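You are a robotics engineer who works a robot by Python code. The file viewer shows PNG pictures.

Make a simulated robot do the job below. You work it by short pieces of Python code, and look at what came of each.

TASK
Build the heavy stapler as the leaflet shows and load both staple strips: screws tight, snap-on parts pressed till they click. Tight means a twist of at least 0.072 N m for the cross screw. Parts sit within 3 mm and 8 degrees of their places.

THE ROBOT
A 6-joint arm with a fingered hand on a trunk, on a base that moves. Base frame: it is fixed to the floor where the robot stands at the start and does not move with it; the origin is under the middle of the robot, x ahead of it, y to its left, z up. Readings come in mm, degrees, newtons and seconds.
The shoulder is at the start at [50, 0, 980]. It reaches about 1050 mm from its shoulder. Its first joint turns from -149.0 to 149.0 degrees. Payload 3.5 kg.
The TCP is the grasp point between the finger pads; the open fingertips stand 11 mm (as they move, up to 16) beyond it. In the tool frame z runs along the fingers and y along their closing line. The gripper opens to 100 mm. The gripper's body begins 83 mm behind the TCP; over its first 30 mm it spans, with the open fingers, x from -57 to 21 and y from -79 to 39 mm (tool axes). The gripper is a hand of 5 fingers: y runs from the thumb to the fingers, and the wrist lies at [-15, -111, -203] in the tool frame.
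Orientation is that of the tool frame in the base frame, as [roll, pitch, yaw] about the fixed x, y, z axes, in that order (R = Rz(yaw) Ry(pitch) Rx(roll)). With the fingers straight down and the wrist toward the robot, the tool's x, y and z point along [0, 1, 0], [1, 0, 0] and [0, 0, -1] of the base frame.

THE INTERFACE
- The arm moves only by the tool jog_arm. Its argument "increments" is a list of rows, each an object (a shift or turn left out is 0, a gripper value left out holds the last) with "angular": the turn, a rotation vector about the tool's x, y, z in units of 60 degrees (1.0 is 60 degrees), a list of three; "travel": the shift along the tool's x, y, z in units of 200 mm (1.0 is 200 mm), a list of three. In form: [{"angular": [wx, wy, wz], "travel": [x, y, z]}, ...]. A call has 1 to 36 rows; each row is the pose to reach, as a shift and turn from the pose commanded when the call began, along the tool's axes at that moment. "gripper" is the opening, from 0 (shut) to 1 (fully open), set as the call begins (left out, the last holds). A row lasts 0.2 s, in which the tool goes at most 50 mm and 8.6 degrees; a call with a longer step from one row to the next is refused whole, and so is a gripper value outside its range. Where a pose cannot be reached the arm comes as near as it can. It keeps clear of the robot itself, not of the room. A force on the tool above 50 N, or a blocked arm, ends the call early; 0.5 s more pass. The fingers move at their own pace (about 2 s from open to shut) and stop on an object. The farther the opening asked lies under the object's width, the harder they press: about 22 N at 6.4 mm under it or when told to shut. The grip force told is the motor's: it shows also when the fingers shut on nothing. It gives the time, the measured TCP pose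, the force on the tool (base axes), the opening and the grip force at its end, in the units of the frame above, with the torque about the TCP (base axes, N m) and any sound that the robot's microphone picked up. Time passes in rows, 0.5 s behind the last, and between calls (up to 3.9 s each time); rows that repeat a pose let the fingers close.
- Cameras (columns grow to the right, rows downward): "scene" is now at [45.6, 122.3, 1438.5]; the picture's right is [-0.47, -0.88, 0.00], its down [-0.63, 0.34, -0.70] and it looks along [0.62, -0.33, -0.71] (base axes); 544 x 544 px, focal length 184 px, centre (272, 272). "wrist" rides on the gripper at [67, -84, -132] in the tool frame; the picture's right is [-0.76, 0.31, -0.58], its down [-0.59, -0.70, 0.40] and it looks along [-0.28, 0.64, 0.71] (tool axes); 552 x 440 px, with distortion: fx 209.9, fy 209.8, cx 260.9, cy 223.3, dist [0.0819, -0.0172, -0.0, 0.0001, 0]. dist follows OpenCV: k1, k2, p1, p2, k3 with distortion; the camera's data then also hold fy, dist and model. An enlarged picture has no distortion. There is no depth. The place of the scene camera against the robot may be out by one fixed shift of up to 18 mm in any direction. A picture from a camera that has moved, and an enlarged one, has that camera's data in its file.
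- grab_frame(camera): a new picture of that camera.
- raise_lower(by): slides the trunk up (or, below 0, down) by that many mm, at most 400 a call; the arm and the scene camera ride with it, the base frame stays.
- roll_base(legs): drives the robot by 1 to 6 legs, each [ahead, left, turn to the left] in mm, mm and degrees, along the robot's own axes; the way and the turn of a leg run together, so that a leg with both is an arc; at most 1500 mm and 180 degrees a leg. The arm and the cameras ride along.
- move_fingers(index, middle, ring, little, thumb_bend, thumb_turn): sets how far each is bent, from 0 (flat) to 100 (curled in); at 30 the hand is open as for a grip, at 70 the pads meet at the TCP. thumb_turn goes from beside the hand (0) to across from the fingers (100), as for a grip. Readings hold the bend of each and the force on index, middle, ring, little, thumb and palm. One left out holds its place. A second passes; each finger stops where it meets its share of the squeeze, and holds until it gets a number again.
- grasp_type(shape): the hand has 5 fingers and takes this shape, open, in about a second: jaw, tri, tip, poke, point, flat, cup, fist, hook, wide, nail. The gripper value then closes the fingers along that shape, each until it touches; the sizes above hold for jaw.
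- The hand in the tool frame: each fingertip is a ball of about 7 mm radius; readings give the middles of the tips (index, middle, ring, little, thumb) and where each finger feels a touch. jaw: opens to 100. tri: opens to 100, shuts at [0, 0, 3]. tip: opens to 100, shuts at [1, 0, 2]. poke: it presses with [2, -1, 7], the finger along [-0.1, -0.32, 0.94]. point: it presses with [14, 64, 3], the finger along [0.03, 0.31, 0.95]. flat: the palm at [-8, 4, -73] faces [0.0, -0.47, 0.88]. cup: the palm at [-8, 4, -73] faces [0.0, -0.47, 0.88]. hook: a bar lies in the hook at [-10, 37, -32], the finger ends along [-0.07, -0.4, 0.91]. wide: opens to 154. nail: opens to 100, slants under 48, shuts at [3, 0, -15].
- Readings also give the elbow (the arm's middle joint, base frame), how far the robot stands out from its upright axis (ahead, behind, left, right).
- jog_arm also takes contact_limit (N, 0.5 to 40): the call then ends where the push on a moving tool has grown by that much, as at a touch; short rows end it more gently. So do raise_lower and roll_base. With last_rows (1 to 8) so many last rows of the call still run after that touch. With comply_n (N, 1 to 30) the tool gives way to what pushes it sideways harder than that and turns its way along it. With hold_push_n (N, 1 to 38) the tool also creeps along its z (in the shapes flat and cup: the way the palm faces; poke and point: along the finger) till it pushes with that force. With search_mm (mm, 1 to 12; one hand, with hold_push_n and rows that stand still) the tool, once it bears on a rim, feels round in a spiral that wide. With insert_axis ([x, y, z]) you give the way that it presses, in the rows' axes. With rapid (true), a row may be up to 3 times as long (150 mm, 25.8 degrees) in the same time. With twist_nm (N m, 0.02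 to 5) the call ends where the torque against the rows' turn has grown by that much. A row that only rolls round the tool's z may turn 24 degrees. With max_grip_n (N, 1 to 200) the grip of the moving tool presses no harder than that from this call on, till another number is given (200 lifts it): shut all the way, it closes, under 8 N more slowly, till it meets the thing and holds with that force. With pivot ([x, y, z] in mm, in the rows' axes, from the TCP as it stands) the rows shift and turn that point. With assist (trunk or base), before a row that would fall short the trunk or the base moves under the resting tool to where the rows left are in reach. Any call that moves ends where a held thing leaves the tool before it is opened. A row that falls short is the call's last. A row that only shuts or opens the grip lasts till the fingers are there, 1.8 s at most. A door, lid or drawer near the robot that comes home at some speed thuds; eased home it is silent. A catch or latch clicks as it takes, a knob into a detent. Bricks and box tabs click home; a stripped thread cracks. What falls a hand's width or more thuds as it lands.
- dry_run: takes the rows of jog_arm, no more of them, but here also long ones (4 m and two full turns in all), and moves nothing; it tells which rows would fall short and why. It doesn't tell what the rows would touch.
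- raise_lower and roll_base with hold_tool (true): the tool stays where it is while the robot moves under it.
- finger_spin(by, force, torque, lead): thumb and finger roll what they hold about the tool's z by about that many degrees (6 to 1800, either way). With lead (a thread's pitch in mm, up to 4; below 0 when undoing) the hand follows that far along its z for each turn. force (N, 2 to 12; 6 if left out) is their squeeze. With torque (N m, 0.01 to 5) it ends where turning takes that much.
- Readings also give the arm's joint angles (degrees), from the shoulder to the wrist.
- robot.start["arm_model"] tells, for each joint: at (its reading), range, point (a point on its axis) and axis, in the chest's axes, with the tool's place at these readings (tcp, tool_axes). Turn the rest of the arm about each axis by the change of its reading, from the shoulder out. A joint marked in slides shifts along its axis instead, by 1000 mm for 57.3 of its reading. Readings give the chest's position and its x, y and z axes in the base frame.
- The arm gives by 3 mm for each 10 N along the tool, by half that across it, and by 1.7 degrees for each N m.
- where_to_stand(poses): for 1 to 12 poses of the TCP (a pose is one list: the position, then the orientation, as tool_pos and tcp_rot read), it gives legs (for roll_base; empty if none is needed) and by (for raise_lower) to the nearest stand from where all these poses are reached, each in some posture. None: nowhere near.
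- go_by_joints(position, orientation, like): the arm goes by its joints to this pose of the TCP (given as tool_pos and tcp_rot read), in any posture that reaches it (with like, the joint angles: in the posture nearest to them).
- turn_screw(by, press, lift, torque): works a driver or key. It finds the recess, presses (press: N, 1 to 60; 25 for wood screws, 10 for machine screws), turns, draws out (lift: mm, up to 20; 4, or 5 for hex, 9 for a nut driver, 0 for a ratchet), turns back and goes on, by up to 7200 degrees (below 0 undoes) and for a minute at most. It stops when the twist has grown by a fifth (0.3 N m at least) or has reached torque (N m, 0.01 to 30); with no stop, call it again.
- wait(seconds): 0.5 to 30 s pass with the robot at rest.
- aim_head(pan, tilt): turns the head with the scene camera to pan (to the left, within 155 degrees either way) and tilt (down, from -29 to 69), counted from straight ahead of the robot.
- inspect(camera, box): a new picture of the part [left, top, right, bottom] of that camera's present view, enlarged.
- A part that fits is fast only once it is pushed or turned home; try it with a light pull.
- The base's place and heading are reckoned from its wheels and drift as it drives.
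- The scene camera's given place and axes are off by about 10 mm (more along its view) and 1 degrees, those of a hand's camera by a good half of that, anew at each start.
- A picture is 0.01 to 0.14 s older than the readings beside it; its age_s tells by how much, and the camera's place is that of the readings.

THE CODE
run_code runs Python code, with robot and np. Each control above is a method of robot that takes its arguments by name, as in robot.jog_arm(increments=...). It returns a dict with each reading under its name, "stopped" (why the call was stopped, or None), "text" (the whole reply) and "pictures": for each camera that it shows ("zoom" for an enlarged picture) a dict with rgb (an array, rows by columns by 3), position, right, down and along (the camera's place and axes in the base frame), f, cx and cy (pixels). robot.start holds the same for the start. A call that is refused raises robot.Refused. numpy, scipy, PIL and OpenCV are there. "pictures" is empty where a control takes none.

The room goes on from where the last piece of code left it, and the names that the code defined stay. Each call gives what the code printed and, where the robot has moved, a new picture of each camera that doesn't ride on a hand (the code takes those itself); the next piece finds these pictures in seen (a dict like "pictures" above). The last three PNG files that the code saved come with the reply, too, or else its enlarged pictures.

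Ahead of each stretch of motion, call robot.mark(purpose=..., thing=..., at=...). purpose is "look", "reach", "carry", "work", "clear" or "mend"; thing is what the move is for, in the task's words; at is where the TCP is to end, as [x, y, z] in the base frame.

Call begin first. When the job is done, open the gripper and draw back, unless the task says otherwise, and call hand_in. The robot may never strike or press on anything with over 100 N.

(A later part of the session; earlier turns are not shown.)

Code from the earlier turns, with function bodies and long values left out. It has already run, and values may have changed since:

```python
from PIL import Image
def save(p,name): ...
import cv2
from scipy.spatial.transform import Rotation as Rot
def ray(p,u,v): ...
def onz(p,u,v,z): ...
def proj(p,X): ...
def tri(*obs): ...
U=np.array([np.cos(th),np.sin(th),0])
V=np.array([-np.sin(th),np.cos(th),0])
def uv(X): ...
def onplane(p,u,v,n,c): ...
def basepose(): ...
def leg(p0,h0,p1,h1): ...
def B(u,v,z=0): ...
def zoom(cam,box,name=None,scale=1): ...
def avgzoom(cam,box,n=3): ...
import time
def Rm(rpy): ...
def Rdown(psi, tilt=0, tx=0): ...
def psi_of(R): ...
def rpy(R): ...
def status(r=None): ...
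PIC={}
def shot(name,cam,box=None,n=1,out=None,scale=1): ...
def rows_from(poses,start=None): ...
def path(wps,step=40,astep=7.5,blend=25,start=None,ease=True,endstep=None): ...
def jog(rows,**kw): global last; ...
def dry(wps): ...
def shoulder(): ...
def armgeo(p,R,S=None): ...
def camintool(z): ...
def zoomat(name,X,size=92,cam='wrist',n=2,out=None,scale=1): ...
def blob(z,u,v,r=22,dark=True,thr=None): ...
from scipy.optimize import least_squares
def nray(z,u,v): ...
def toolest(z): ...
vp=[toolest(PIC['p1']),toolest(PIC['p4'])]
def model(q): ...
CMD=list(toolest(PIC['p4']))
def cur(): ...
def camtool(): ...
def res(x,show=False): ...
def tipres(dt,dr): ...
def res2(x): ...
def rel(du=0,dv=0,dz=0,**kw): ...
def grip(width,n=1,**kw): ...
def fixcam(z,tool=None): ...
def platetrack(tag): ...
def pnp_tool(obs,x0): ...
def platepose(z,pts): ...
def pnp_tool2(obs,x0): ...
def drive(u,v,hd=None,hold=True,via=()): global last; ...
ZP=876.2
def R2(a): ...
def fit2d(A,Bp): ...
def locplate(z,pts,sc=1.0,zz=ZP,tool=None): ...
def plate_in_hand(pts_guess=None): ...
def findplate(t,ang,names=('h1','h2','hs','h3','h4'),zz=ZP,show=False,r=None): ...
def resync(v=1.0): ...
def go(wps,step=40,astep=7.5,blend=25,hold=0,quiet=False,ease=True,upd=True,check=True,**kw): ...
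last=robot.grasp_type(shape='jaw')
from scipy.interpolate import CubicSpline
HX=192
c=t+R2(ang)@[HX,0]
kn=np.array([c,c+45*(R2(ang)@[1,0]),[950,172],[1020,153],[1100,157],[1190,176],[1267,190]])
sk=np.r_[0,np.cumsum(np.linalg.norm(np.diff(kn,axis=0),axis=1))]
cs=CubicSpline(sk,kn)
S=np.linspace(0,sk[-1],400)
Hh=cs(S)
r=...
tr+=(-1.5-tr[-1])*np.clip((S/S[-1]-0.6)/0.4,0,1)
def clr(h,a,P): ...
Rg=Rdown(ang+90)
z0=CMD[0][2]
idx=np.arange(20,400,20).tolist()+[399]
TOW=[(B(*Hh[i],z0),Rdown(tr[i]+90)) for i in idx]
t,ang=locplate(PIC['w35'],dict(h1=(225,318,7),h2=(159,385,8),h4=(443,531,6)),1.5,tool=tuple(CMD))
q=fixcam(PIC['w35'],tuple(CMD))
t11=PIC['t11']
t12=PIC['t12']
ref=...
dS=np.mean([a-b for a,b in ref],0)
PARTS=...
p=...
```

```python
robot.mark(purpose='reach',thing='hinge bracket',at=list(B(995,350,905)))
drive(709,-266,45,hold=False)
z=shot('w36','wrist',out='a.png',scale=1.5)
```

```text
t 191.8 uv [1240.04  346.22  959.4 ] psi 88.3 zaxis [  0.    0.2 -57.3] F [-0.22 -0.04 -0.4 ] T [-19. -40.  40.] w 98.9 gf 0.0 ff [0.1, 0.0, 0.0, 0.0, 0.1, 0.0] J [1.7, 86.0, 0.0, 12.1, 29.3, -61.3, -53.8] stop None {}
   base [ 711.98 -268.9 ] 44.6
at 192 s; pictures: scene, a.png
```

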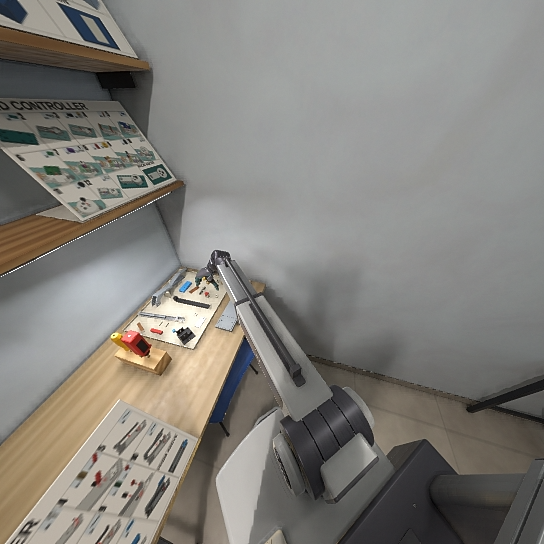

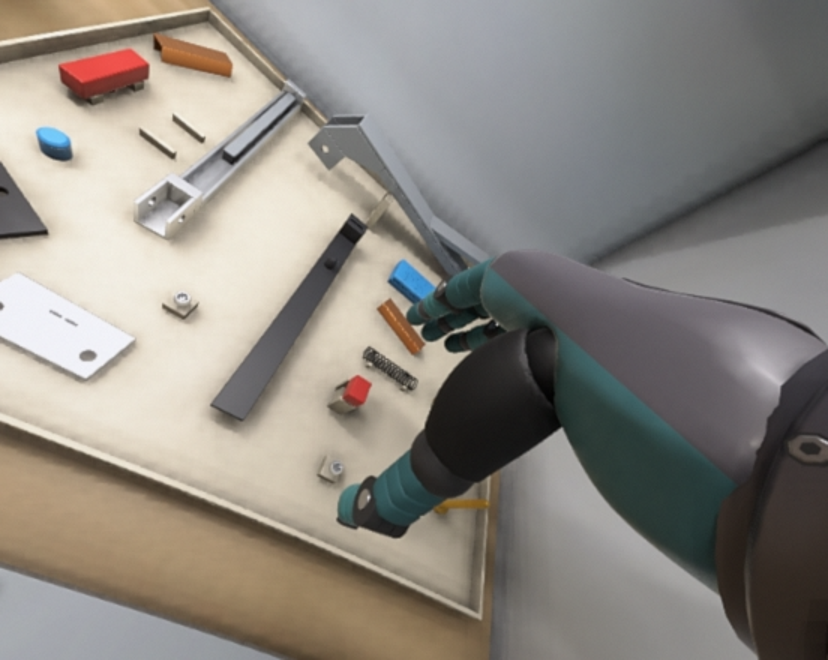

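```python
def mosaic(name,cam='wrist',box=None,tool=None):
    full=robot.grab_frame(camera=cam)['pictures'][cam]; h,w=full['rgb'].shape[:2]; box=box or [0,0,w,h]
    F=full['f']*6; a=92. if cam=='wrist' else 90.; b=a*h/w
    xs=np.linspace(box[0],box[2]-a,max(1,int(np.ceil((box[2]-box[0]-a)/(a*0.9)))+1)); ys=np.linspace(box[1],box[3]-b,max(1,int(np.ceil((box[3]-box[1]-b)/(b*0.9)))+1))
    x0=(box[0]-full['cx'])*6-20; y0=(box[1]-full['cy'])*6-20
    if cam=='wrist':
        cs_=np.array([nray(full,u,v) for u in (box[0],np.clip(full['cx'],box[0],box[2]),box[2]) for v in (box[1],np.clip(full['cy'],box[1],box[3]),box[3])]); xy=cs_[:,:2]/cs_[:,2:]*F
        x0,y0=xy.min(0); x1,y1=xy.max(0)
    else: x1=(box[2]-full['cx'])*6; y1=(box[3]-full['cy'])*6
    W_,H_=int(x1-x0),int(y1-y0); acc=np.zeros((H_,W_,3),np.float32); ws=np.zeros((H_,W_),np.float32)
    for y in ys:
        for x in xs:
            z=robot.inspect(camera=cam,box=[float(x),float(y),float(x+a),float(y+b)])['pictures']['zoom']; s_=F/z['f']; hh,ww=z['rgb'].shape[:2]
            Mx=np.array([[s_,0,(0.5-z['cx'])*s_-x0-0.5],[0,s_,(0.5-z['cy'])*s_-y0-0.5]])
            wt=np.minimum.outer(np.minimum(np.arange(hh),np.arange(hh)[::-1]),np.minimum(np.arange(ww),np.arange(ww)[::-1])).clip(0,25).astype(np.float32)+0.01
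            wv=cv2.warpAffine(wt,Mx,(W_,H_)); acc+=cv2.warpAffine(z['rgb'],Mx,(W_,H_),flags=cv2.INTER_CUBIC,borderMode=cv2.BORDER_REPLICATE)*wv[...,None]; ws+=wv
    m_={k:full[k] for k in ('position','right','down','along')}; m_.update(f=F,cx=-x0,cy=-y0,rgb=(acc/np.maximum(ws,1e-6)[...,None]).clip(0,255).astype(np.uint8),cam=cam,tcp=cur(),base=list(last['robot x, y, heading']))
    if cam=='wrist':
        te=toolest(m_); m_['tool']=tool or (te if np.linalg.norm(te[0]-CMD[0])>3 or np.linalg.norm(last['ft_force'])>2.5 else (CMD[0].copy(),CMD[1].copy())); 
    PIC[name]=m_; return m_
def Q(name):
    z=PIC[name]; return fixcam(z,z.get('tool')) if z['cam']=='wrist' else z
VIEW={}
def view(name,X,mm=60,out='a.png',size=(800,640),lines=(),pts=(),gamma=1.0,q=None):
    # re-aim a virtual upright pinhole at X (base frame); pixel clicks on it go to VIEW[out]
    q=q or Q(name); o=np.array(q['position']); al=np.array(X,float)-o; D=np.linalg.norm(al); al/=D
    rt=np.cross(al,[0,0,1.]); rt/=np.linalg.norm(rt); dn=np.cross(al,rt); f=size[0]*D/mm
    v=dict(position=o,right=rt,down=dn,along=al,f=f,cx=size[0]/2,cy=size[1]/2,cam=q['cam'],src=name)
    gx,gy=np.meshgrid(np.arange(size[0])+0.5,np.arange(size[1])+0.5)
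    P=o+al+((gx-v['cx'])/f)[...,None]*rt+((gy-v['cy'])/f)[...,None]*dn
    uvp=proj(q,P.reshape(-1,3)).reshape(size[1],size[0],2).astype(np.float32)-0.5
    img=cv2.remap(q['rgb'],uvp[...,0],uvp[...,1],cv2.INTER_CUBIC); v['rgb']=img.copy()
    if gamma!=1: img=((img/255.)**gamma*255).astype(np.uint8)
    draw(img,v,lines,pts); VIEW[out[0]]=v
    Image.fromarray(img).save(out); return v
def draw(img,v,lines=(),pts=()):
    for i,L in enumerate(lines):
        col=(255,0,255)
        if isinstance(L,tuple): L,col=L
        pp=proj(v,np.array(L))-0.5; cv2.polylines(img,[np.round(pp*16).astype(np.int32)],False,col,1,cv2.LINE_AA,4)
    for X in pts:
        a,b=proj(v,X)[0]-0.5; cv2.drawMarker(img,(int(round(a)),int(round(b))),(0,255,0),cv2.MARKER_CROSS,9,1)
t0=time.time(); mosaic('M1',box=[0,0,345,420]); print(time.time()-t0,PIC['M1']['rgb'].shape)
view('M1',B(1055,535,870),260,'a.png',size=(1000,700)); view('M1',B(1113,371,872),40,'b.png',size=(600,500)); view('M1',B(1250,390,880),110,'c.png')
```

```text
73.66998314857483 (2379, 1950, 3)
at 192 s; pictures: a.png, b.png, c.png
```

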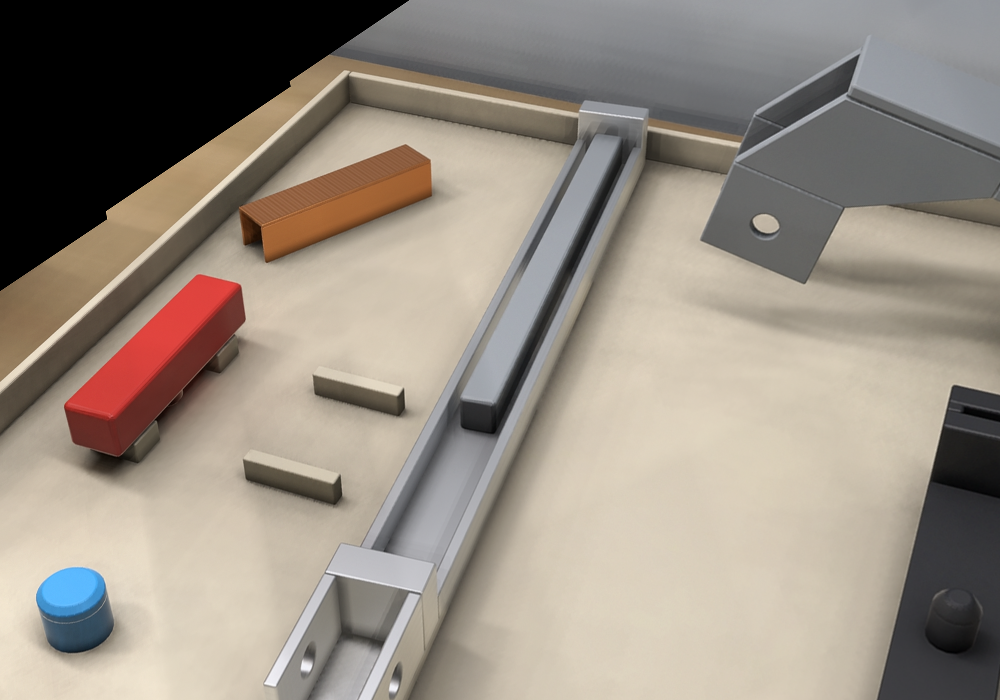

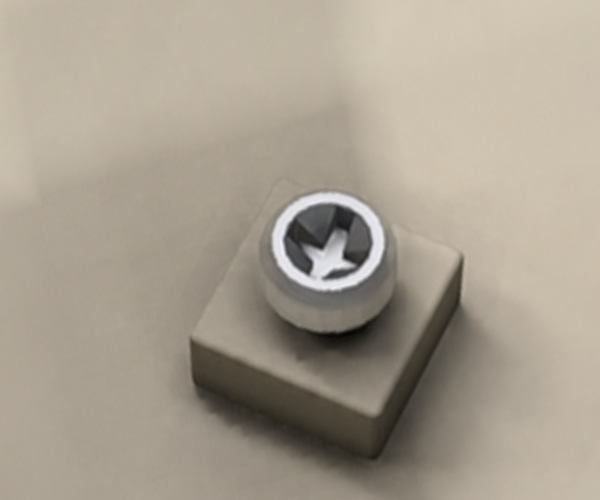

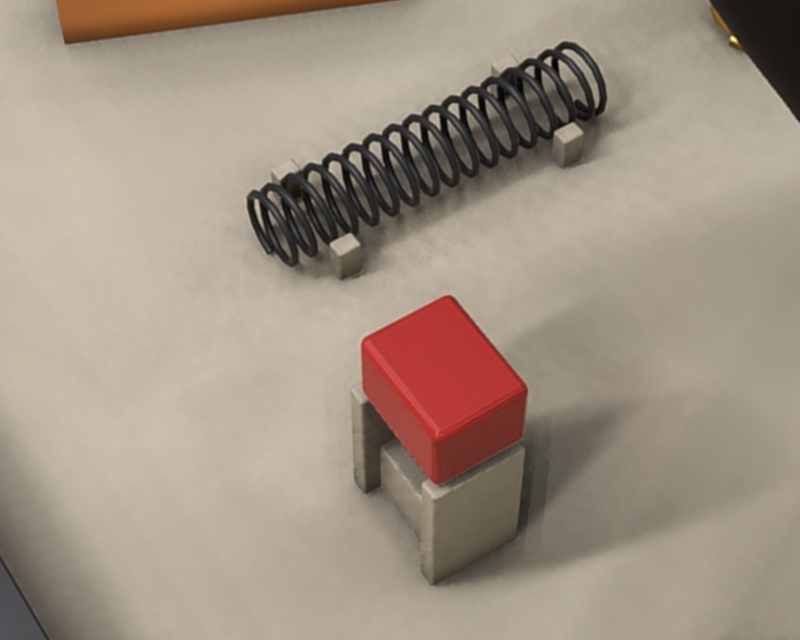

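```python
ZF=862.5
def vert(q,a,b,P):
    # point on the vertical through P that is nearest to the ray
    o,d=ray(q,a,b); t_=((P-o)[:2]@d[:2])/(d[:2]@d[:2]); X=o+d*t_; return X[2],np.linalg.norm((X-P)[:2])
qb=fixcam(PIC['b0']); k=1/1.5
c1=onz(qb,298*k,559*k,ZF); c2=onz(qb,660*k,555*k,ZF); print('flange bottom',uv(c1),uv(c2),np.linalg.norm(c1-c2),vert(qb,299*k,541*k,c1),vert(qb,663*k,541*k,c2))
zf=vert(qb,299*k,541*k,c1)[0]
f1=onz(qb,299*k,541*k,zf); f2=onz(qb,663*k,541*k,zf); f0=onz(qb,127*k,270*k,zf)
ex=(f1-f0)/np.linalg.norm(f1-f0); ey=np.cross([0,0,1.],ex); print('L',np.linalg.norm(f1-f0),'W',(f2-f1)@ey,(f2-f1)@ex,np.degrees(np.arctan2(ex@V,ex@U)))
O=f0+ey*((f2-f1)@ey)/2; O[2]=ZF
loc=lambda X:np.array([(X-O)@ex,(X-O)@ey,X[2]-ZF]).round(1)
print('hole',loc(onz(qb,271*k,425*k,zf)))
ch0=onz(qb,244*k,294*k,zf); ch1=onz(qb,340*k,441*k,zf); print('cheek foot',loc(ch0),loc(ch1),vert(qb,254*k,68*k,ch0),vert(qb,360*k,237*k,ch1))
zt=vert(qb,360*k,237*k,ch1)[0]
print('cheek tops',[loc(onz(qb,a*k,b*k,zt)) for a,b in [(254,68),(272,71),(360,237),(379,235),(464,113),(477,115),(560,264),(576,263)]])
print('pin hole',loc(onplane(qb,303*k,231*k,ey,ch1@ey)))
s0=onz(qb,413*k,520*k,zf); s1_=onz(qb,564*k,520*k,zf); zs=vert(qb,416*k,449*k,s0)[0]; print('saddle',loc(s0),loc(s1_),zs-ZF,'post',vert(qb,417*k,428*k,s0)[0]-ZF)
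zp=vert(qb,417*k,428*k,s0)[0]; print([loc(onz(qb,a*k,b*k,zp)) for a,b in [(402,396),(424,396),(418,428),(442,428),(546,404),(565,406),(564,435),(584,435)]])
print('backstop',loc(onz(qb,421*k,248*k,zs)),vert(qb,425*k,210*k,onz(qb,421*k,248*k,zs))[0]-ZF)
print('bracket origin',uv(O))
qa=fixcam(PIC['a0']); a1=onz(qa,453*k,607*k,ZF); za_=vert(qa,460*k,590*k,a1)[0]; print('anvil t',za_-ZF)
A4=[onz(qa,a*k,b*k,za_) for a,b in [(93,304),(460,590),(564,490),(228,213)]]; print([uv(x) for x in A4],[np.linalg.norm(A4[i]-A4[i-1]) for i in range(4)],uv(onz(qa,190*k,311*k,za_)),uv(onz(qa,450*k,518*k,za_)))
# pocket rims of the plate
qq=fixcam(PIC['p6'],vp[2]); tp,ap=np.array([410.72,422.72]),0.33
pl=lambda X:(R2(-ap)@(uv(X)[:2]-tp)).round(1)
print('anvil rim top',[[pl(onz(qq,a*k,b*k,zz)) for a,b in [(78,436),(527,50),(789,233),(428,634),(135,436),(534,74),(757,230),(420,603)]] for zz in (878.2,)])
qq=fixcam(PIC['p1'],vp[0]); print('hinge rim top',[pl(onz(qq,a*k,b*k,878.2)) for a,b in [(184,468),(460,598),(366,196),(597,328),(203,461),(457,581),(370,209),(583,334)]])
```

```text
flange bottom [1009.47  307.88  862.5 ] [1043.46  371.75  862.5 ] 72.3547807312824 (np.float64(866.7430026914458), np.float64(0.0789444042613951)) (np.float64(866.2952563237598), np.float64(0.30417320105350837))
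L 60.11474037712224 W 71.82792196039911 0.10657932718966288 -28.141352873707596
hole [ 33.9 -28.3   4.2]
cheek foot [  2.6 -18.3   4.2] [ 36.9 -17.9   4.2] (np.float64(909.1854549085281), np.float64(0.09742460624600982)) (np.float64(908.4378301036077), np.float64(0.22738940058478743))
cheek tops [array([  1.6, -17.7,  45.9]), array([  1.4, -14.9,  45.9]), array([ 36.8, -18.1,  45.9]), array([ 35.7, -14.5,  45.9]), array([ 1.5, 17.3, 45.9]), array([ 1.3, 19.8, 45.9]), array([36.3, 17. , 45.9]), array([35.5, 20.6, 45.9])]
pin hole [ 19.7 -17.9  32.1]
saddle [ 55.2 -13.7   4.2] [54.9 16.5  4.2] 20.21806850168332 post 24.673668202312797
[array([ 47.2, -14.1,  24.7]), array([ 46.9, -10.1,  24.7]), array([ 54.4, -14.9,  24.7]), array([ 54.1, -10.5,  24.7]), array([46.7, 13. , 24.7]), array([46.9, 16.7, 24.7]), array([54.1, 12.6, 24.7]), array([53.9, 16.8, 24.7])]
backstop [ 4.5 11.2 20.2] 28.056072623574664
bracket origin [973.33 367.85 862.5 ]
anvil t 3.9156979113495254
[array([1053.42,  313.54,  866.42]), array([1111.41,  311.54,  866.42]), array([1112.88,  340.89,  866.42]), array([1054.47,  343.63,  866.42])] [np.float64(30.115230561776013), np.float64(58.01549568567145), np.float64(29.388356344764567), np.float64(58.472231963985664)] [1061.42  323.4   866.42] [1103.91  321.71  866.42]
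anvil rim top [[array([274.6,  32.4]), array([274.8, -31.9]), array([238.5, -32. ]), array([239.1,  32.1]), array([271.3,  29.7]), array([272.3, -29.7]), array([241.6, -29.7]), array([241.6,  29.8])]]
hinge rim top [array([ 3.7, 38.2]), array([  4.2, -39.6]), array([69.6, 38.6]), array([ 69.7, -39.8]), array([ 6.3, 35.3]), array([  6.8, -36.7]), array([67.4, 35.6]), array([ 66.7, -36.7])]
at 192 s; pictures: none, as the robot has not moved
```

```python
class Fr:
    def __init__(s,u,v,z,a): s.u,s.v,s.z,s.a=u,v,z,a
    def __call__(s,x,y=0,z=0): w=R2(s.a)@[x,y]; return B(s.u+w[0],s.v+w[1],s.z+z)
    def inv(s,X): w=uv(np.array(X)); return np.r_[R2(-s.a)@(w[:2]-[s.u,s.v]),w[2]-s.z]
    def __repr__(s): return 'Fr(%.2f,%.2f,%.2f,%.2f)'%(s.u,s.v,s.z,s.a)
def rect(F,x0,x1,y0,y1,z): return [F(x0,y0,z),F(x1,y0,z),F(x1,y1,z),F(x0,y1,z),F(x0,y0,z)]
def circ(F,x,y,z,r,ax='z'):
    a=np.linspace(0,2*np.pi,33)
    return [F(x+r*np.cos(t),y+r*np.sin(t),z) if ax=='z' else (F(x+r*np.cos(t),y,z+r*np.sin(t)) if ax=='y' else F(x,y+r*np.cos(t),z+r*np.sin(t))) for t in a]
def snap(name,Xs,pad=14):
    full=robot.grab_frame(camera='wrist')['pictures']['wrist']; q=fixcam(dict(full,tcp=cur())); pp=proj(q,np.array(Xs))
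    b=np.r_[pp.min(0)-pad,pp.max(0)+pad]
    for i,(mn,lim) in enumerate(((92,552),(73.4,440))):
        if b[i+2]-b[i]<mn: c=(b[i]+b[i+2])/2; b[i],b[i+2]=c-mn/2,c+mn/2
        if b[i]<0: b[i+2]-=b[i]; b[i]=0
        if b[i+2]>lim: b[i]=max(0,b[i]-(b[i+2]-lim)); b[i+2]=lim
    return mosaic(name,box=list(b))
Fb=Fr(973.3,367.9,ZF,-28.1)
robot.mark(purpose='reach',thing='hinge bracket',at=list(Fb(24,0,41)))
last=robot.grasp_type(shape='tri')
go([(Fb(24,0,80),Rdown(Fb.a+90))],gripper=0.58)
snap('Mb',rect(Fb,0,60,-36,36,0)+[Fb(0,0,46)])
def bracket_lines(F): return [rect(F,0,60,-36,36,4),circ(F,33.6,-28,4,2.7),circ(F,33.6,28,4,2.7),rect(F,2,37,-19,-16,46),rect(F,2,37,16,19,46),circ(F,19.7,-19,32,3.1,'y')]
view('Mb',Fb(25,0,15),130,'a.png',size=(900,760),lines=bracket_lines(Fb),gamma=0.7)
```

```text
t 195.2 uv [992.53 356.39 942.4 ] psi 62.3 zaxis [  0.1   0.  -57.3] F [-0.15 -0.62  0.1 ] T [-22.  -4.  10.] w 57.7 gf 0.0 ff [0.0, 0.1, 0.0, 0.0, 0.0, 0.1] J [-22.2, 83.1, 0.0, 3.1, -4.1, -46.2, 6.6] stop None {}
   cmd [993.73 356.58 942.89] meas-cmd [-1.23 -0.02  0.65] [ 0.06 -0.14  0.3 ]
at 195 s; pictures: scene, a.png
```

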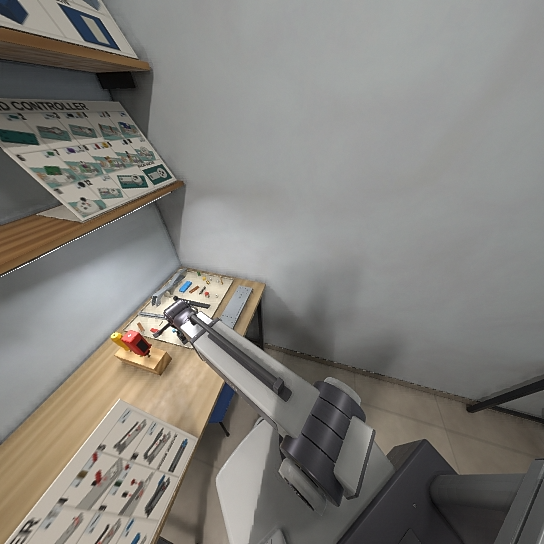

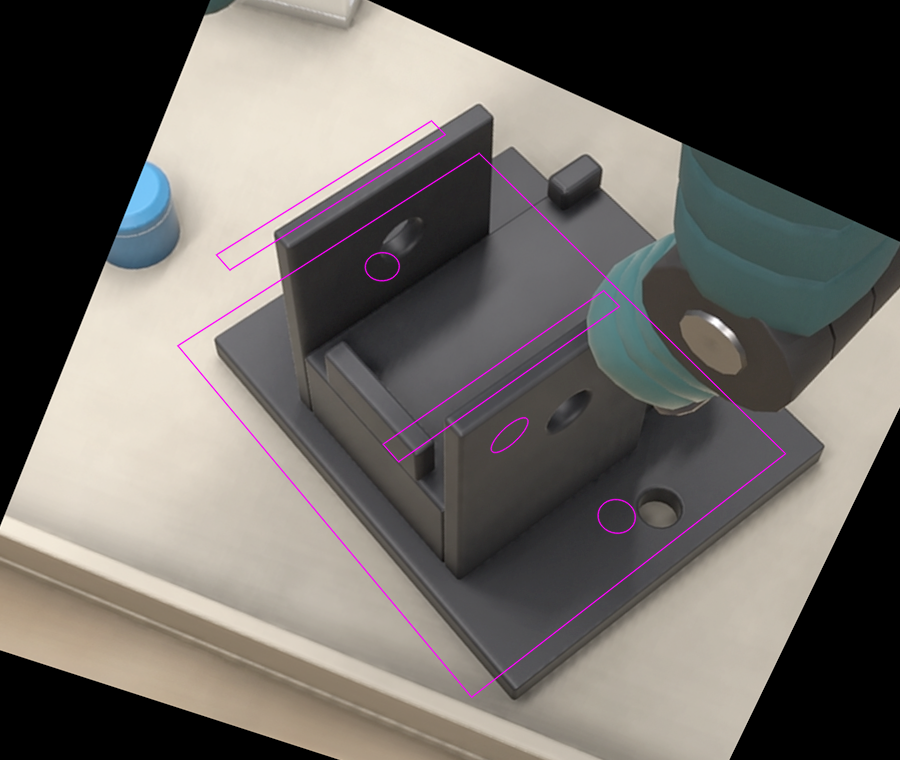

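```python
def fitpose(obs,F0,free='uva',show=True):
    # obs: (view,(x,y,z) in part,(col,row))
    def mk(x):
        F=Fr(F0.u,F0.v,F0.z,F0.a)
        for k_,xx in zip(free,x): setattr(F,k_,getattr(F,k_)+xx)
        return F
    def f(x):
        F=mk(x); r=[]
        for v,P,px in obs:
            X=F(*P); r+=list((proj(v,X)[0]-px)*np.linalg.norm(X-v['position'])/v['f'])
        return r
    o=least_squares(f,np.zeros(len(free))); F=mk(o.x)
    if show: print(F,'res',np.linalg.norm(o.fun.reshape(-1,2),axis=1))
    return F
v=VIEW['a']
obs=[(v,(0,36,4),(215,340)),(v,(0,-36,4),(515,690)),(v,(60,-36,4),(824,446)),(v,(60,36,4),(512,147)),(v,(33.6,-28,4),(660,507))]
fitpose(obs,Fb,'uvaz'); Fb=fitpose(obs,Fb,'uva')
zf=ZF+4
print([Fb.inv(onz(v,*p,zf)) for p in [(215,340),(515,690),(824,446),(512,147),(660,507),(459,578),(443,559),(311,411),(301,400)]])
c0=onz(v,459,578,zf); zt=vert(v,459,437,c0); print(zt)
print([Fb.inv(onz(v,*p,zt[0])) for p in [(459,437),(445,420),(275,234),(287,247),(480,103),(493,116)]],Fb.inv(onplane(v,569,411,Fb(0,1)-Fb(0,0),c0@(Fb(0,1)-Fb(0,0)))))
```

```text
Fr(976.31,362.77,863.12,-27.79) res [0.04 0.15 0.21 0.1  0.43]
Fr(976.62,362.85,862.50,-27.78) res [0.17 0.23 0.15 0.15 0.46]
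[array([-0.04, 36.18,  4.  ]), array([ -0.23, -36.02,   4.  ]), array([ 59.87, -36.1 ,   4.  ]), array([60.  , 36.16,  4.  ]), array([ 34.06, -28.13,   4.  ]), array([  4.25, -18.37,   4.  ]), array([  4.32, -14.65,   4.  ]), array([ 4.04, 16.72,  4.  ]), array([ 3.99, 19.21,  4.  ])]
(np.float64(909.0232491397174), np.float64(0.20833157740339914))
[array([  4.09, -18.24,  46.52]), array([  4.24, -15.39,  46.52]), array([ 4.35, 19.51, 46.52]), array([ 4.36, 16.9 , 46.52]), array([38.58, 19.66, 46.52]), array([38.51, 16.82, 46.52])] [ 22.57 -18.37  32.14]
at 195 s; pictures: none, as the robot has not moved
```

```python
Rg=Rdown(Fb.a+90)
go([(Fb(24,0,62),Rg),(Fb(24,0,41.5),Rg)],step=15,blend=6,quiet=True)
grip(0,n=6,max_grip_n=14); status(); print(last['fingertips'])
GR=(CMD[0].copy(),CMD[1].copy())
Fp=Fr(1075.27+3.3,195.07-5,ZP,-1.63+0.3)
robot.mark(purpose='carry',thing='hinge bracket',at=list(Fp(6.8+24,0,41.5)))
go([(Fb(24,0,75),Rg),(Fp(30.8,20,72),Rdown(Fp.a+85)),(Fp(30.8,0,56),Rdown(Fp.a+90))],step=25,blend=15)
print(last['fingertips'])
Fh=Fr(*uv(Fp(6.8,0,14.5)),Fp.a)
snap('Mb2',rect(Fp,0,72,-44,44,0)+[Fh(0,0,46)])
def plate_lines(F): return [rect(F,0,288.4,-43.6,43.6,0),rect(F,6.5,67.1,-36.3,36.3,2),rect(F,241.6,271.8,-29.7,29.7,2),circ(F,40.3,27.9,0,2.2),circ(F,40.3,-27.9,0,2.2),circ(F,261.8,21,0,2.2),circ(F,261.8,-21,0,2.2),circ(F,221.8,0,0,3.8),circ(F,199,0,0,4.5)]
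view('Mb2',Fp(30,0,15),140,'a.png',size=(1000,850),gamma=0.7)
```

```text
t 199.3 uv [998.53 351.93 903.1 ] psi 62.3 zaxis [  0.2   0.1 -57.3] F [1.18 0.92 0.1 ] T [ 73. -45.  20.] w 34.2 gf 14.1 ff [6.6, 6.3, 0.0, 0.0, 12.6, 0.1] J [-21.5, 78.9, 0.0, 3.3, -3.8, -41.8, 6.0] stop None {}
[[7.6, 22.0, 3.4], [-9.7, 21.9, 2.9], [-22.9, -20.1, -52.8], [-31.9, -18.8, -62.8], [0.8, -25.5, 2.1]]
t 201.9 uv [1107.97  188.76  932.  ] psi 88.4 zaxis [ -0.3   0.2 -57.3] F [ 0.09 -0.44 -1.7 ] T [22.  4. 10.] w 34.0 gf 14.0 ff [6.3, 6.1, 0.0, 0.0, 12.9, 0.0] J [4.7, 81.3, 0.0, 0.9, 32.0, -59.2, -59.7] stop None {}
   cmd [1109.09  189.25  932.19] meas-cmd [-0.85 -0.34 -0.02] [ 0.11  0.34 -0.22]
[[7.6, 22.0, 3.4], [-9.7, 21.9, 2.9], [-22.4, -18.9, -54.2], [-32.4, -16.9, -61.8], [0.1, -24.4, 2.0]]
at 202 s; pictures: scene, a.png
```

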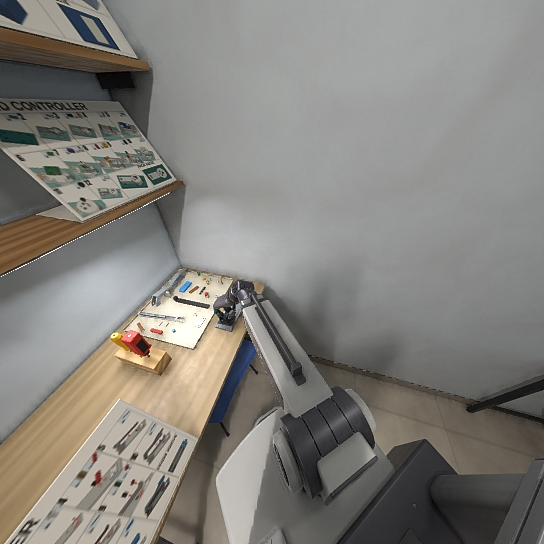

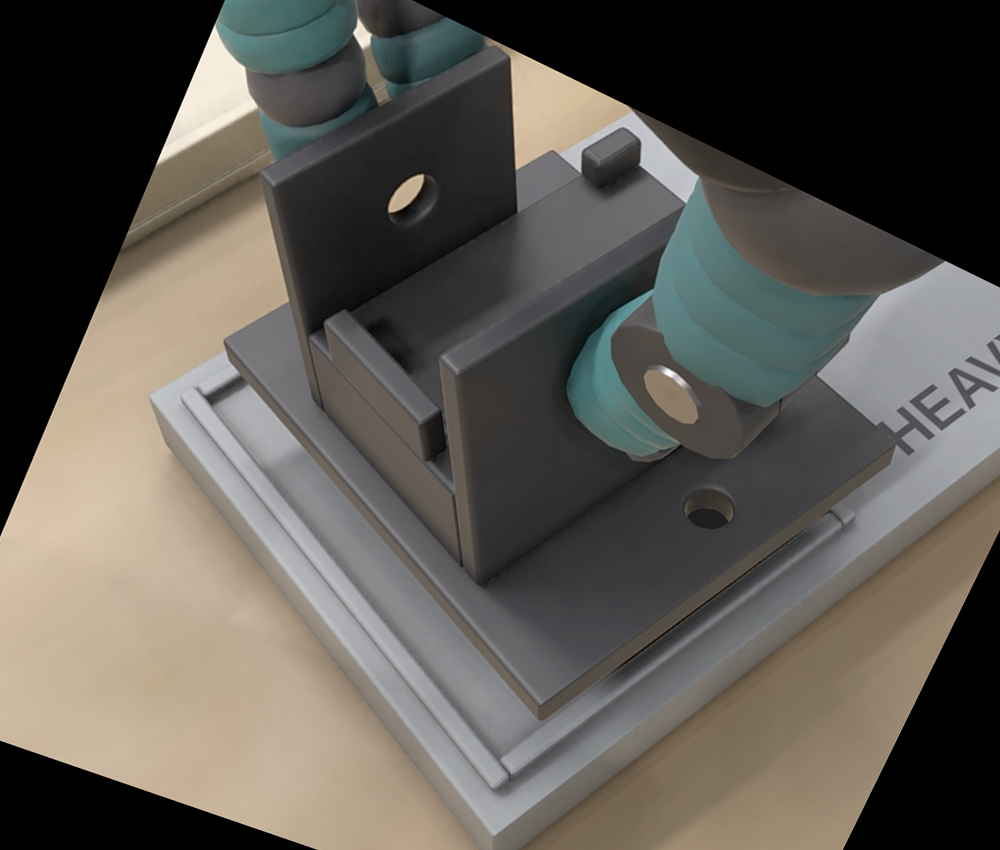

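```python
class Fr:
    def __init__(s,u,v,z,a,p=0.,r=0.): s.u,s.v,s.z,s.a,s.p,s.r=u,v,z,a,p,r
    @property
    def R(s): return np.stack([U,V,[0,0,1.]],1)@Rot.from_euler('xyz',[s.r,s.p,s.a],degrees=True).as_matrix()
    def __call__(s,x,y=0,z=0): return B(s.u,s.v,s.z)+s.R@np.array([x,y,z],float)
    def inv(s,X): return s.R.T@(np.array(X)-B(s.u,s.v,s.z))
    def __repr__(s): return 'Fr(%.2f,%.2f,%.2f,%.2f,p=%.2f,r=%.2f)'%(s.u,s.v,s.z,s.a,s.p,s.r)
def FrOf(o,R):
    r,p,a=Rot.from_matrix(np.stack([U,V,[0,0,1.]],1).T@R).as_euler('xyz',degrees=True); return Fr(*uv(o),a,p,r)
def fitpose(obs,F0,free='uva',show=True,prior=None):
    def mk(x):
        F=Fr(F0.u,F0.v,F0.z,F0.a,getattr(F0,'p',0),getattr(F0,'r',0))
        for k_,xx in zip(free,x): setattr(F,k_,getattr(F,k_)+xx)
        return F
    def f(x):
        F=mk(x); r=[]
        for v,P,px in obs:
            X=F(*P); r+=list((proj(v,X)[0]-px)*np.linalg.norm(X-v['position'])/v['f'])
        if prior: r+=[0.15*x[free.index(k_)]/s_ for k_,s_ in prior.items()]
        return r
    o=least_squares(f,np.zeros(len(free))); F=mk(o.x)
    if show: print(F,'res',np.linalg.norm(o.fun[:2*len(obs)].reshape(-1,2),axis=1))
    return F
def carry_pose(Fnow,Fgoal,tool=None):
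    p,R=tool or CMD; Rr=Fgoal.R@Fnow.R.T; return Fgoal(0,0,0)+Rr@(p-Fnow(0,0,0)),Rr@R
def onF(v,a,b,F,z=None,y=None,x=None):
    i,c=(2,z) if z is not None else ((1,y) if y is not None else (0,x)); n=F.R[:,i]
    return F.inv(onplane(v,a,b,n,F(0,0,0)@n+c)).round(2)
v=VIEW['a']; Fp=Fr(Fp.u,Fp.v,Fp.z,Fp.a); Fh=Fr(Fh.u,Fh.v,Fh.z,Fh.a)
ob=[(v,(0,36,4),(224,339)),(v,(0,-36,4),(541,705)),(v,(60,-36,4),(896,443)),(v,(60,36,4),(555,150)),(v,(34,-28,4),(709,506))]
oc=[(v,(4.2,-19,46),(457,375)),(v,(4.2,19,46),(260,172)),(v,(38.5,19,46),(496,44))]
fitpose(ob,Fh,'uvaz'); fitpose(ob,Fh,'uvazpr'); Fh6=fitpose(ob+oc,Fh,'uvazpr')
op=[(v,(0,43.6,0),(150,398)),(v,(0,-43.6,0),(494,836)),(v,(4,39,2),(181,391)),(v,(4,-39,2),(500,784)),(v,(69.65,-39,2),(855,514))]
fitpose(op,Fp,'uvaz'); Fp=fitpose(op,Fp,'uva')
print([onF(v,*p,Fp,z=2) for p in [(199,388),(509,767),(501,755),(238,381),(832,511)]])
```

```text
Fr(1086.17,188.03,890.80,-0.83,p=0.00,r=0.00) res [0.76 0.99 1.12 1.24 0.73]
Fr(1084.65,186.99,893.94,-1.69,p=0.20,r=-3.71) res [0.06 0.16 0.11 0.12 0.2 ]
Fr(1084.18,186.70,894.90,-1.85,p=0.16,r=-4.38) res [0.19 0.37 0.4  0.09 0.07 0.03 0.14 0.39]
Fr(1075.31,192.07,876.06,-1.28,p=0.00,r=0.00) res [0.57 0.22 0.61 0.27 0.04]
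Fr(1075.27,192.01,876.20,-1.29,p=0.00,r=0.00) res [0.61 0.22 0.57 0.27 0.07]
[array([ 6.46, 38.45,  2.  ]), array([  6.59, -38.  ,   2.  ]), array([  6.77, -36.07,   2.  ]), array([11.86, 35.88,  2.  ]), array([ 67.3, -36.6,   2. ])]
at 202 s; pictures: none, as the robot has not moved
```

```python
def sub(F,x,y,z,a=0): return Fr(*uv(F(x,y,z)),F.a+a,F.p,F.r)
Fh=Fr(1084.4,186.85,894.4,-1.75,0.2,-4.0)
goal=sub(Fp,6.8,-0.1,4.0)
tp_=carry_pose(Fh,goal); print(uv(tp_[0]),armgeo(*tp_))
go([(tp_[0]+[0,0,4],tp_[1]),tp_],step=8,blend=3,contact_limit=4,upd=False)
snap('Mb3',rect(Fp,0,72,-44,44,0)+[goal(0,0,46)])
view('Mb3',Fp(30,0,10),130,'a.png',size=(1000,850),gamma=0.7)
```

```text
[1106.55  191.71  918.21] {'W': array([1119.09,   66.49, 1112.93]), 'L': 491, 'elev': -12, 'bend': 56}
t 203.3 uv [1107.23  191.35  918.5 ] psi 88.9 zaxis [  0.2   3.7 -57.2] F [ 1.11  0.36 -1.  ] T [ 38.  17. -10.] w 34.0 gf 14.2 ff [6.2, 6.0, 0.1, 0.0, 12.9, 0.0] J [5.5, 78.5, 0.0, 0.6, 37.1, -55.5, -65.0] stop None {}
   cmd [1106.55  191.71  918.21] meas-cmd [ 0.29 -0.06  0.07] [-0.26 -0.01 -0.19]
at 203 s; pictures: scene, a.png
```

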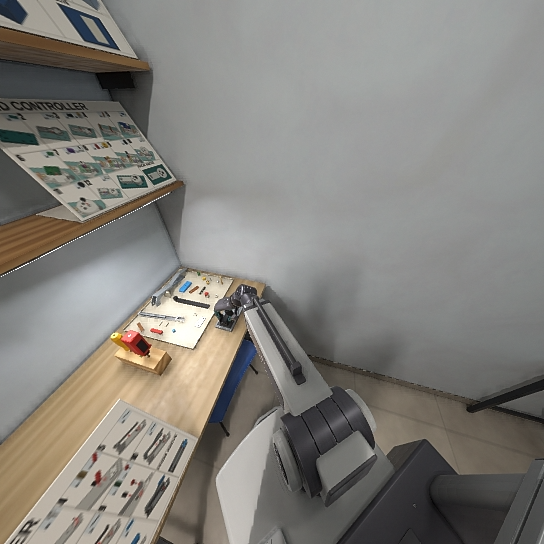

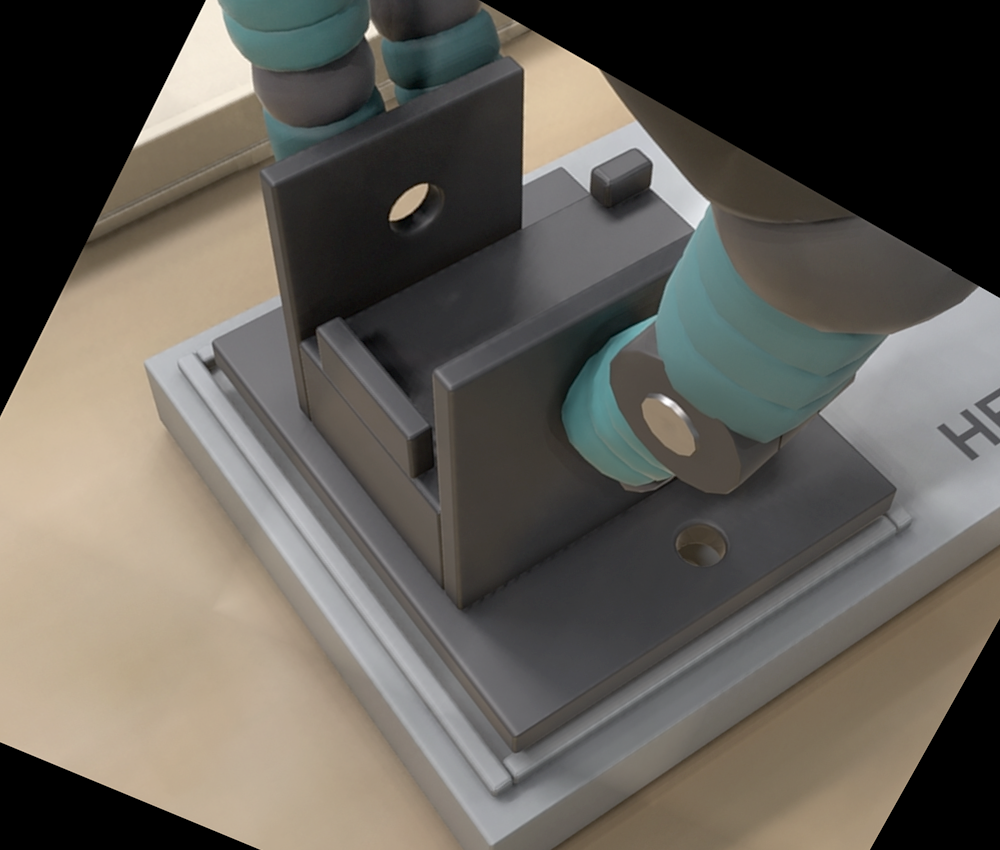

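```python
v=VIEW['a']
ob=[(v,(0,36,4),(212,342)),(v,(0,-36,4),(516,737)),(v,(60,-36,4),(896,489)),(v,(60,36,4),(562,167)),(v,(34,-28,4),(701,544))]
oc=[(v,(4.2,-19,46),(449,389)),(v,(4.2,19,46),(260,171)),(v,(38.5,19,46),(507,56))]
op=[(v,(0,43.2,0),(145,362)),(v,(0,-43.2,0),(493,847)),(v,(4,38.5,2),(177,357)),(v,(4,-38.7,2),(499,787)),(v,(69.65,-38.7,2),(912,520))]
Fp2=fitpose(op,Fp,'uvaz'); Fp2=fitpose(op,Fp,'uva')
for F in (fitpose(ob,goal,'uvaz'),fitpose(ob,goal,'uvazpr'),fitpose(ob+oc,goal,'uvazpr')): print('   rel',Fp2.inv(F(0,0,0)),Fp2.inv(F(60,0,0)))
print([onF(v,*p,Fp2,z=2) for p in [(506,758),(886,516),(195,355)]])
```

```text
Fr(1073.79,191.98,878.15,-1.51,p=0.00,r=0.00) res [0.33 0.37 0.83 0.36 0.62]
Fr(1074.38,192.90,876.20,-1.47,p=0.00,r=0.00) res [0.33 0.6  1.4  0.35 0.53]
Fr(1082.02,191.72,879.88,-1.16,p=0.00,r=0.00) res [0.09 0.11 0.21 0.16 0.09]
Fr(1082.23,191.90,879.46,-1.06,p=-0.04,r=0.48) res [0.02 0.04 0.05 0.01 0.1 ]
Fr(1081.61,191.42,880.78,-1.27,p=0.11,r=-0.57) res [0.31 0.36 0.45 0.19 0.23 0.15 0.26 0.54]
   rel [ 7.67 -0.99  3.68] [67.67 -0.66  3.68]
   rel [ 7.88 -0.8   3.26] [67.87 -0.36  3.3 ]
   rel [ 7.27 -1.29  4.58] [67.27 -1.08  4.46]
[array([  7.  , -36.41,   2.  ]), array([ 67.28, -36.83,   2.  ]), array([ 6.04, 39.04,  2.  ])]
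at 203 s; pictures: none, as the robot has not moved
```

```python
Fh=Fr(1082.0,191.7,879.9,-1.16); goal=sub(Fp2,6.95,-0.2,3.2,0.05)
tp_=carry_pose(Fh,goal); zs=tp_[0][2]
go([tp_,(tp_[0]-[0,0,4.6],tp_[1])],step=1.2,blend=0,ease=False,contact_limit=5,upd=False)
print('sank',zs-last['tool_pos'][2],zs-camtool()[0][2])
snap('Mb4',rect(Fp,0,72,-44,44,0))
view('Mb4',Fp(30,0,5),130,'a.png',size=(1000,850),gamma=0.7)
```

```text
t 204.6 uv [1105.56  192.84  914.9 ] psi 88.9 zaxis [  0.2   3.6 -57.2] F [0.4  0.95 2.  ] T [-96.  26.  20.] w 32.8 gf 13.6 ff [6.4, 6.6, 0.1, 0.0, 13.6, 0.1] J [5.3, 78.2, 0.0, 0.6, 37.1, -55.2, -65.0] stop None {}
   cmd [1105.86  192.42  913.11] meas-cmd [0.57 0.02 1.47] [-0.44  0.    0.09]
sank 2.8053206925154655 3.1291789594531565
at 205 s; pictures: scene, a.png
```

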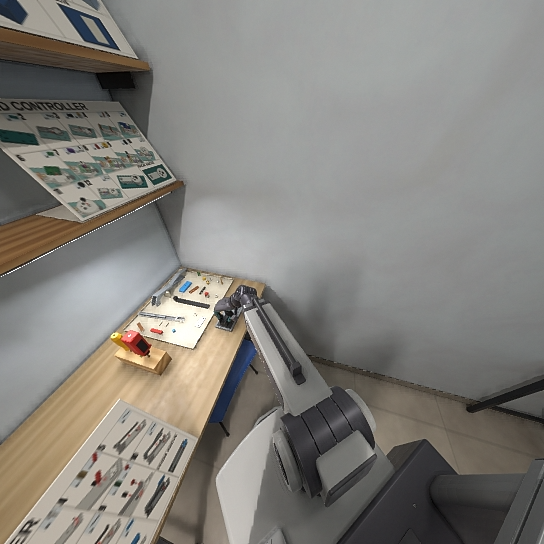

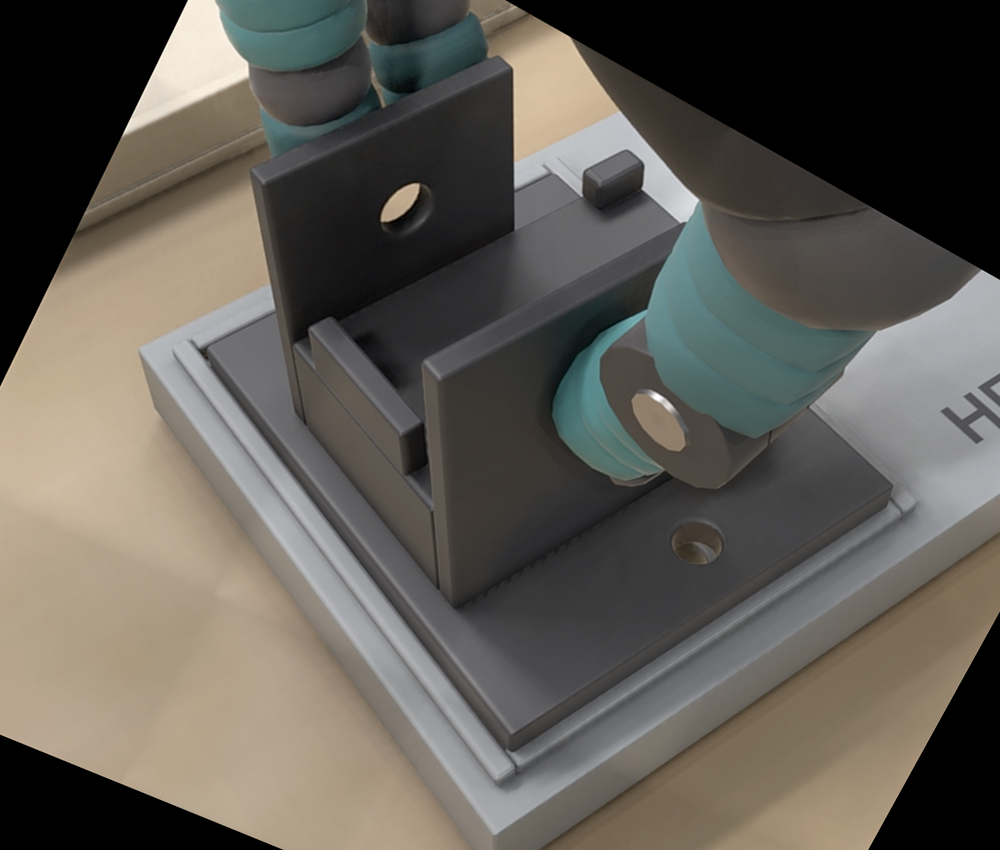

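```python
v=VIEW['a']
ob=[(v,(0,36,4),(206,346)),(v,(0,-36,4),(511,733)),(v,(60,-36,4),(892,483)),(v,(60,36,4),(555,172)),(v,(34,-28,4),(697,542))]
op=[(v,(0,43.2,0),(139,350)),(v,(0,-43.2,0),(494,838)),(v,(4,39,1.6),(173,344)),(v,(4,-38.7,1.6),(500,779)),(v,(69.65,-38.7,1.6),(916,505)),(v,(69.65,39,1.6),(552,156))]
Fp2=fitpose(op,Fp,'uvazpr'); Fp2=fitpose(op,Fp,'uvaz')
for F in (fitpose(ob,goal,'uvaz'),fitpose(ob,goal,'uvazpr')): print('   rel',Fp2.inv(F(0,-36,0)),Fp2.inv(F(0,36,0)),Fp2.inv(F(60,-36,0)))
view('Mb4',Fp(7,-36,2),25,'a.png',size=(500,400),gamma=0.7); view('Mb4',Fp(67,-36,2),25,'b.png',size=(500,400),gamma=0.7); view('Mb4',Fp(7,36,2),25,'c.png',size=(500,400),gamma=0.7)
```

```text
Fr(1074.01,192.56,875.27,-1.50,p=-0.02,r=1.17) res [0.54 0.18 0.44 0.2  0.29 0.42]
Fr(1073.61,192.19,876.32,-1.71,p=0.00,r=0.00) res [0.51 0.35 0.59 0.18 0.56 0.67]
Fr(1081.94,192.68,873.87,-1.30,p=0.00,r=0.00) res [0.19 0.38 0.36 0.42 0.2 ]
Fr(1081.43,192.21,875.04,-1.50,p=0.35,r=-1.03) res [0.04 0.08 0.15 0.03 0.24]
   rel [  8.58 -35.26  -2.45] [ 8.06 36.74 -2.45] [ 68.57 -34.83  -2.45]
   rel [  7.96 -35.74  -0.63] [ 7.67 36.24 -1.93] [ 67.95 -35.52  -1.  ]
at 205 s; pictures: a.png, b.png, c.png
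```

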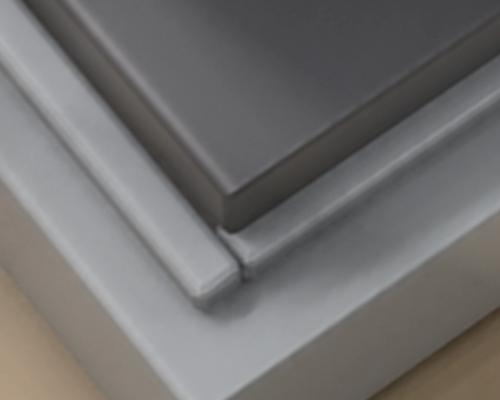

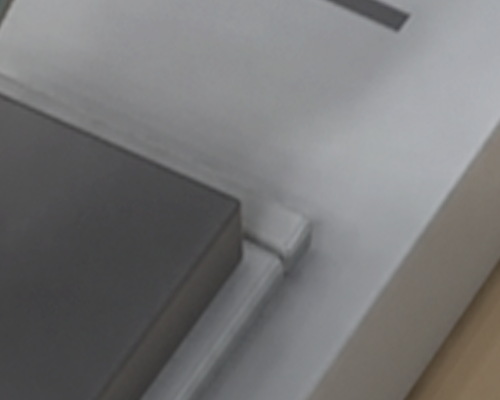

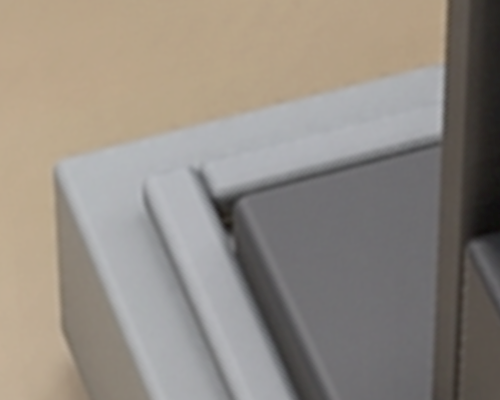

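```python
go([(CMD[0]+Fp.R@[0,1.0,-0.3],CMD[1])],step=0.5,ease=False,upd=False)
snap('Mb4',[Fp(7,-36,2),Fp(67,-36,2),Fp(7,36,2)],pad=8)
view('Mb4',Fp(7,-36,2),25,'a.png',size=(500,400),gamma=0.7); view('Mb4',Fp(67,-36,2),25,'b.png',size=(500,400),gamma=0.7); view('Mb4',Fp(7,36,2),25,'c.png',size=(500,400),gamma=0.7)
```

```text
t 205.4 uv [1105.36  192.94  914.6 ] psi 89.0 zaxis [  0.3   3.5 -57.2] F [ 0.25 -0.32  5.1 ] T [-167.   35.   40.] w 32.8 gf 13.5 ff [6.4, 6.6, 0.1, 0.1, 14.9, 0.0] J [5.3, 78.2, 0.0, 0.6, 37.0, -55.2, -64.9] stop None {}
   cmd [1105.89  193.42  912.81] meas-cmd [ 0.32 -0.87  1.49] [-0.52 -0.06  0.13]
at 205 s; pictures: scene, a.png, b.png, c.png
```

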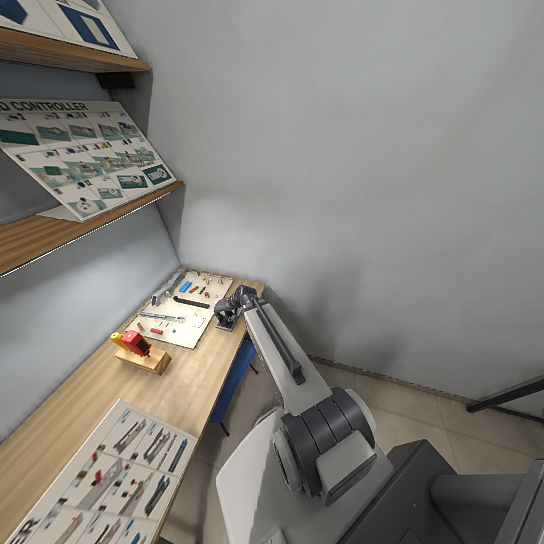

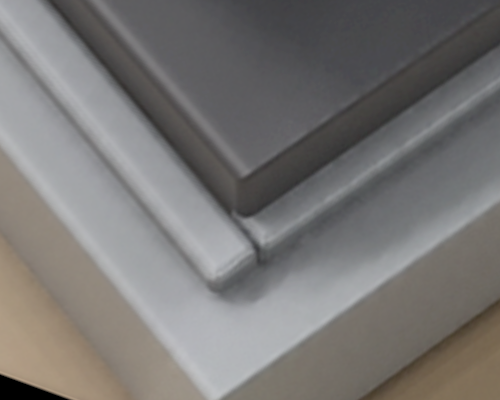

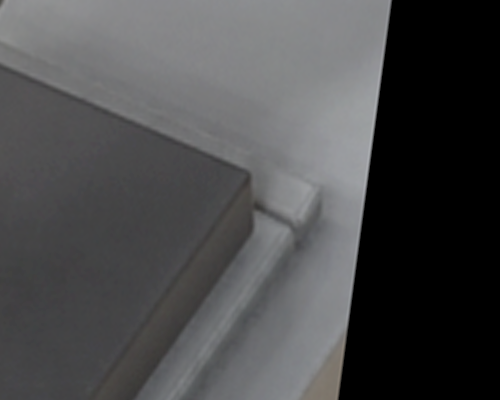

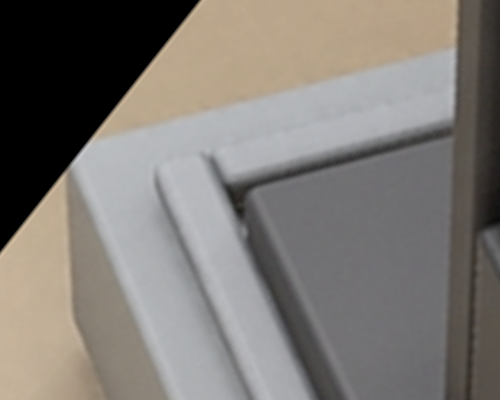

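```python
def turn_about(P,rv,tool=None):
    p,R=tool or CMD; Rr=Rot.from_rotvec(rv,degrees=True).as_matrix(); return P+Rr@(p-P),Rr@R
p1_,R1_=turn_about(Fp(37,0,2),Fp.R[:,0]*1.0); p1_=p1_+Fp.R@[-0.15,0.6,0]
go([(CMD[0]+[0,0,2.6],CMD[1]),(p1_+[0,0,2.6],R1_),(p1_-[0,0,0.8],R1_)],step=1.2,astep=1,blend=0,ease=False,upd=False)
snap('Mb4',[Fp(7,-36,2),Fp(67,-36,2),Fp(7,36,2)],pad=8)
view('Mb4',Fp(7,-36,2),25,'a.png',size=(500,400),gamma=0.7); view('Mb4',Fp(67,-36,2),25,'b.png',size=(500,400),gamma=0.7); view('Mb4',Fp(7,36,2),25,'c.png',size=(500,400),gamma=0.7)
```

```text
t 207.1 uv [1106.04  193.21  914.8 ] psi 88.9 zaxis [ -0.    4.5 -57.1] F [0.68 1.41 5.7 ] T [-256.    4.  -40.] w 33.1 gf 14.5 ff [7.0, 7.4, 0.1, 0.1, 16.9, 0.0] J [5.6, 77.9, 0.0, 0.6, 38.3, -55.0, -65.8] stop None {}
   cmd [1105.74  193.42  912.04] meas-cmd [-0.03  0.46  2.59] [-0.56  0.27  0.15]
at 207 s; pictures: scene, a.png, b.png, c.png
```

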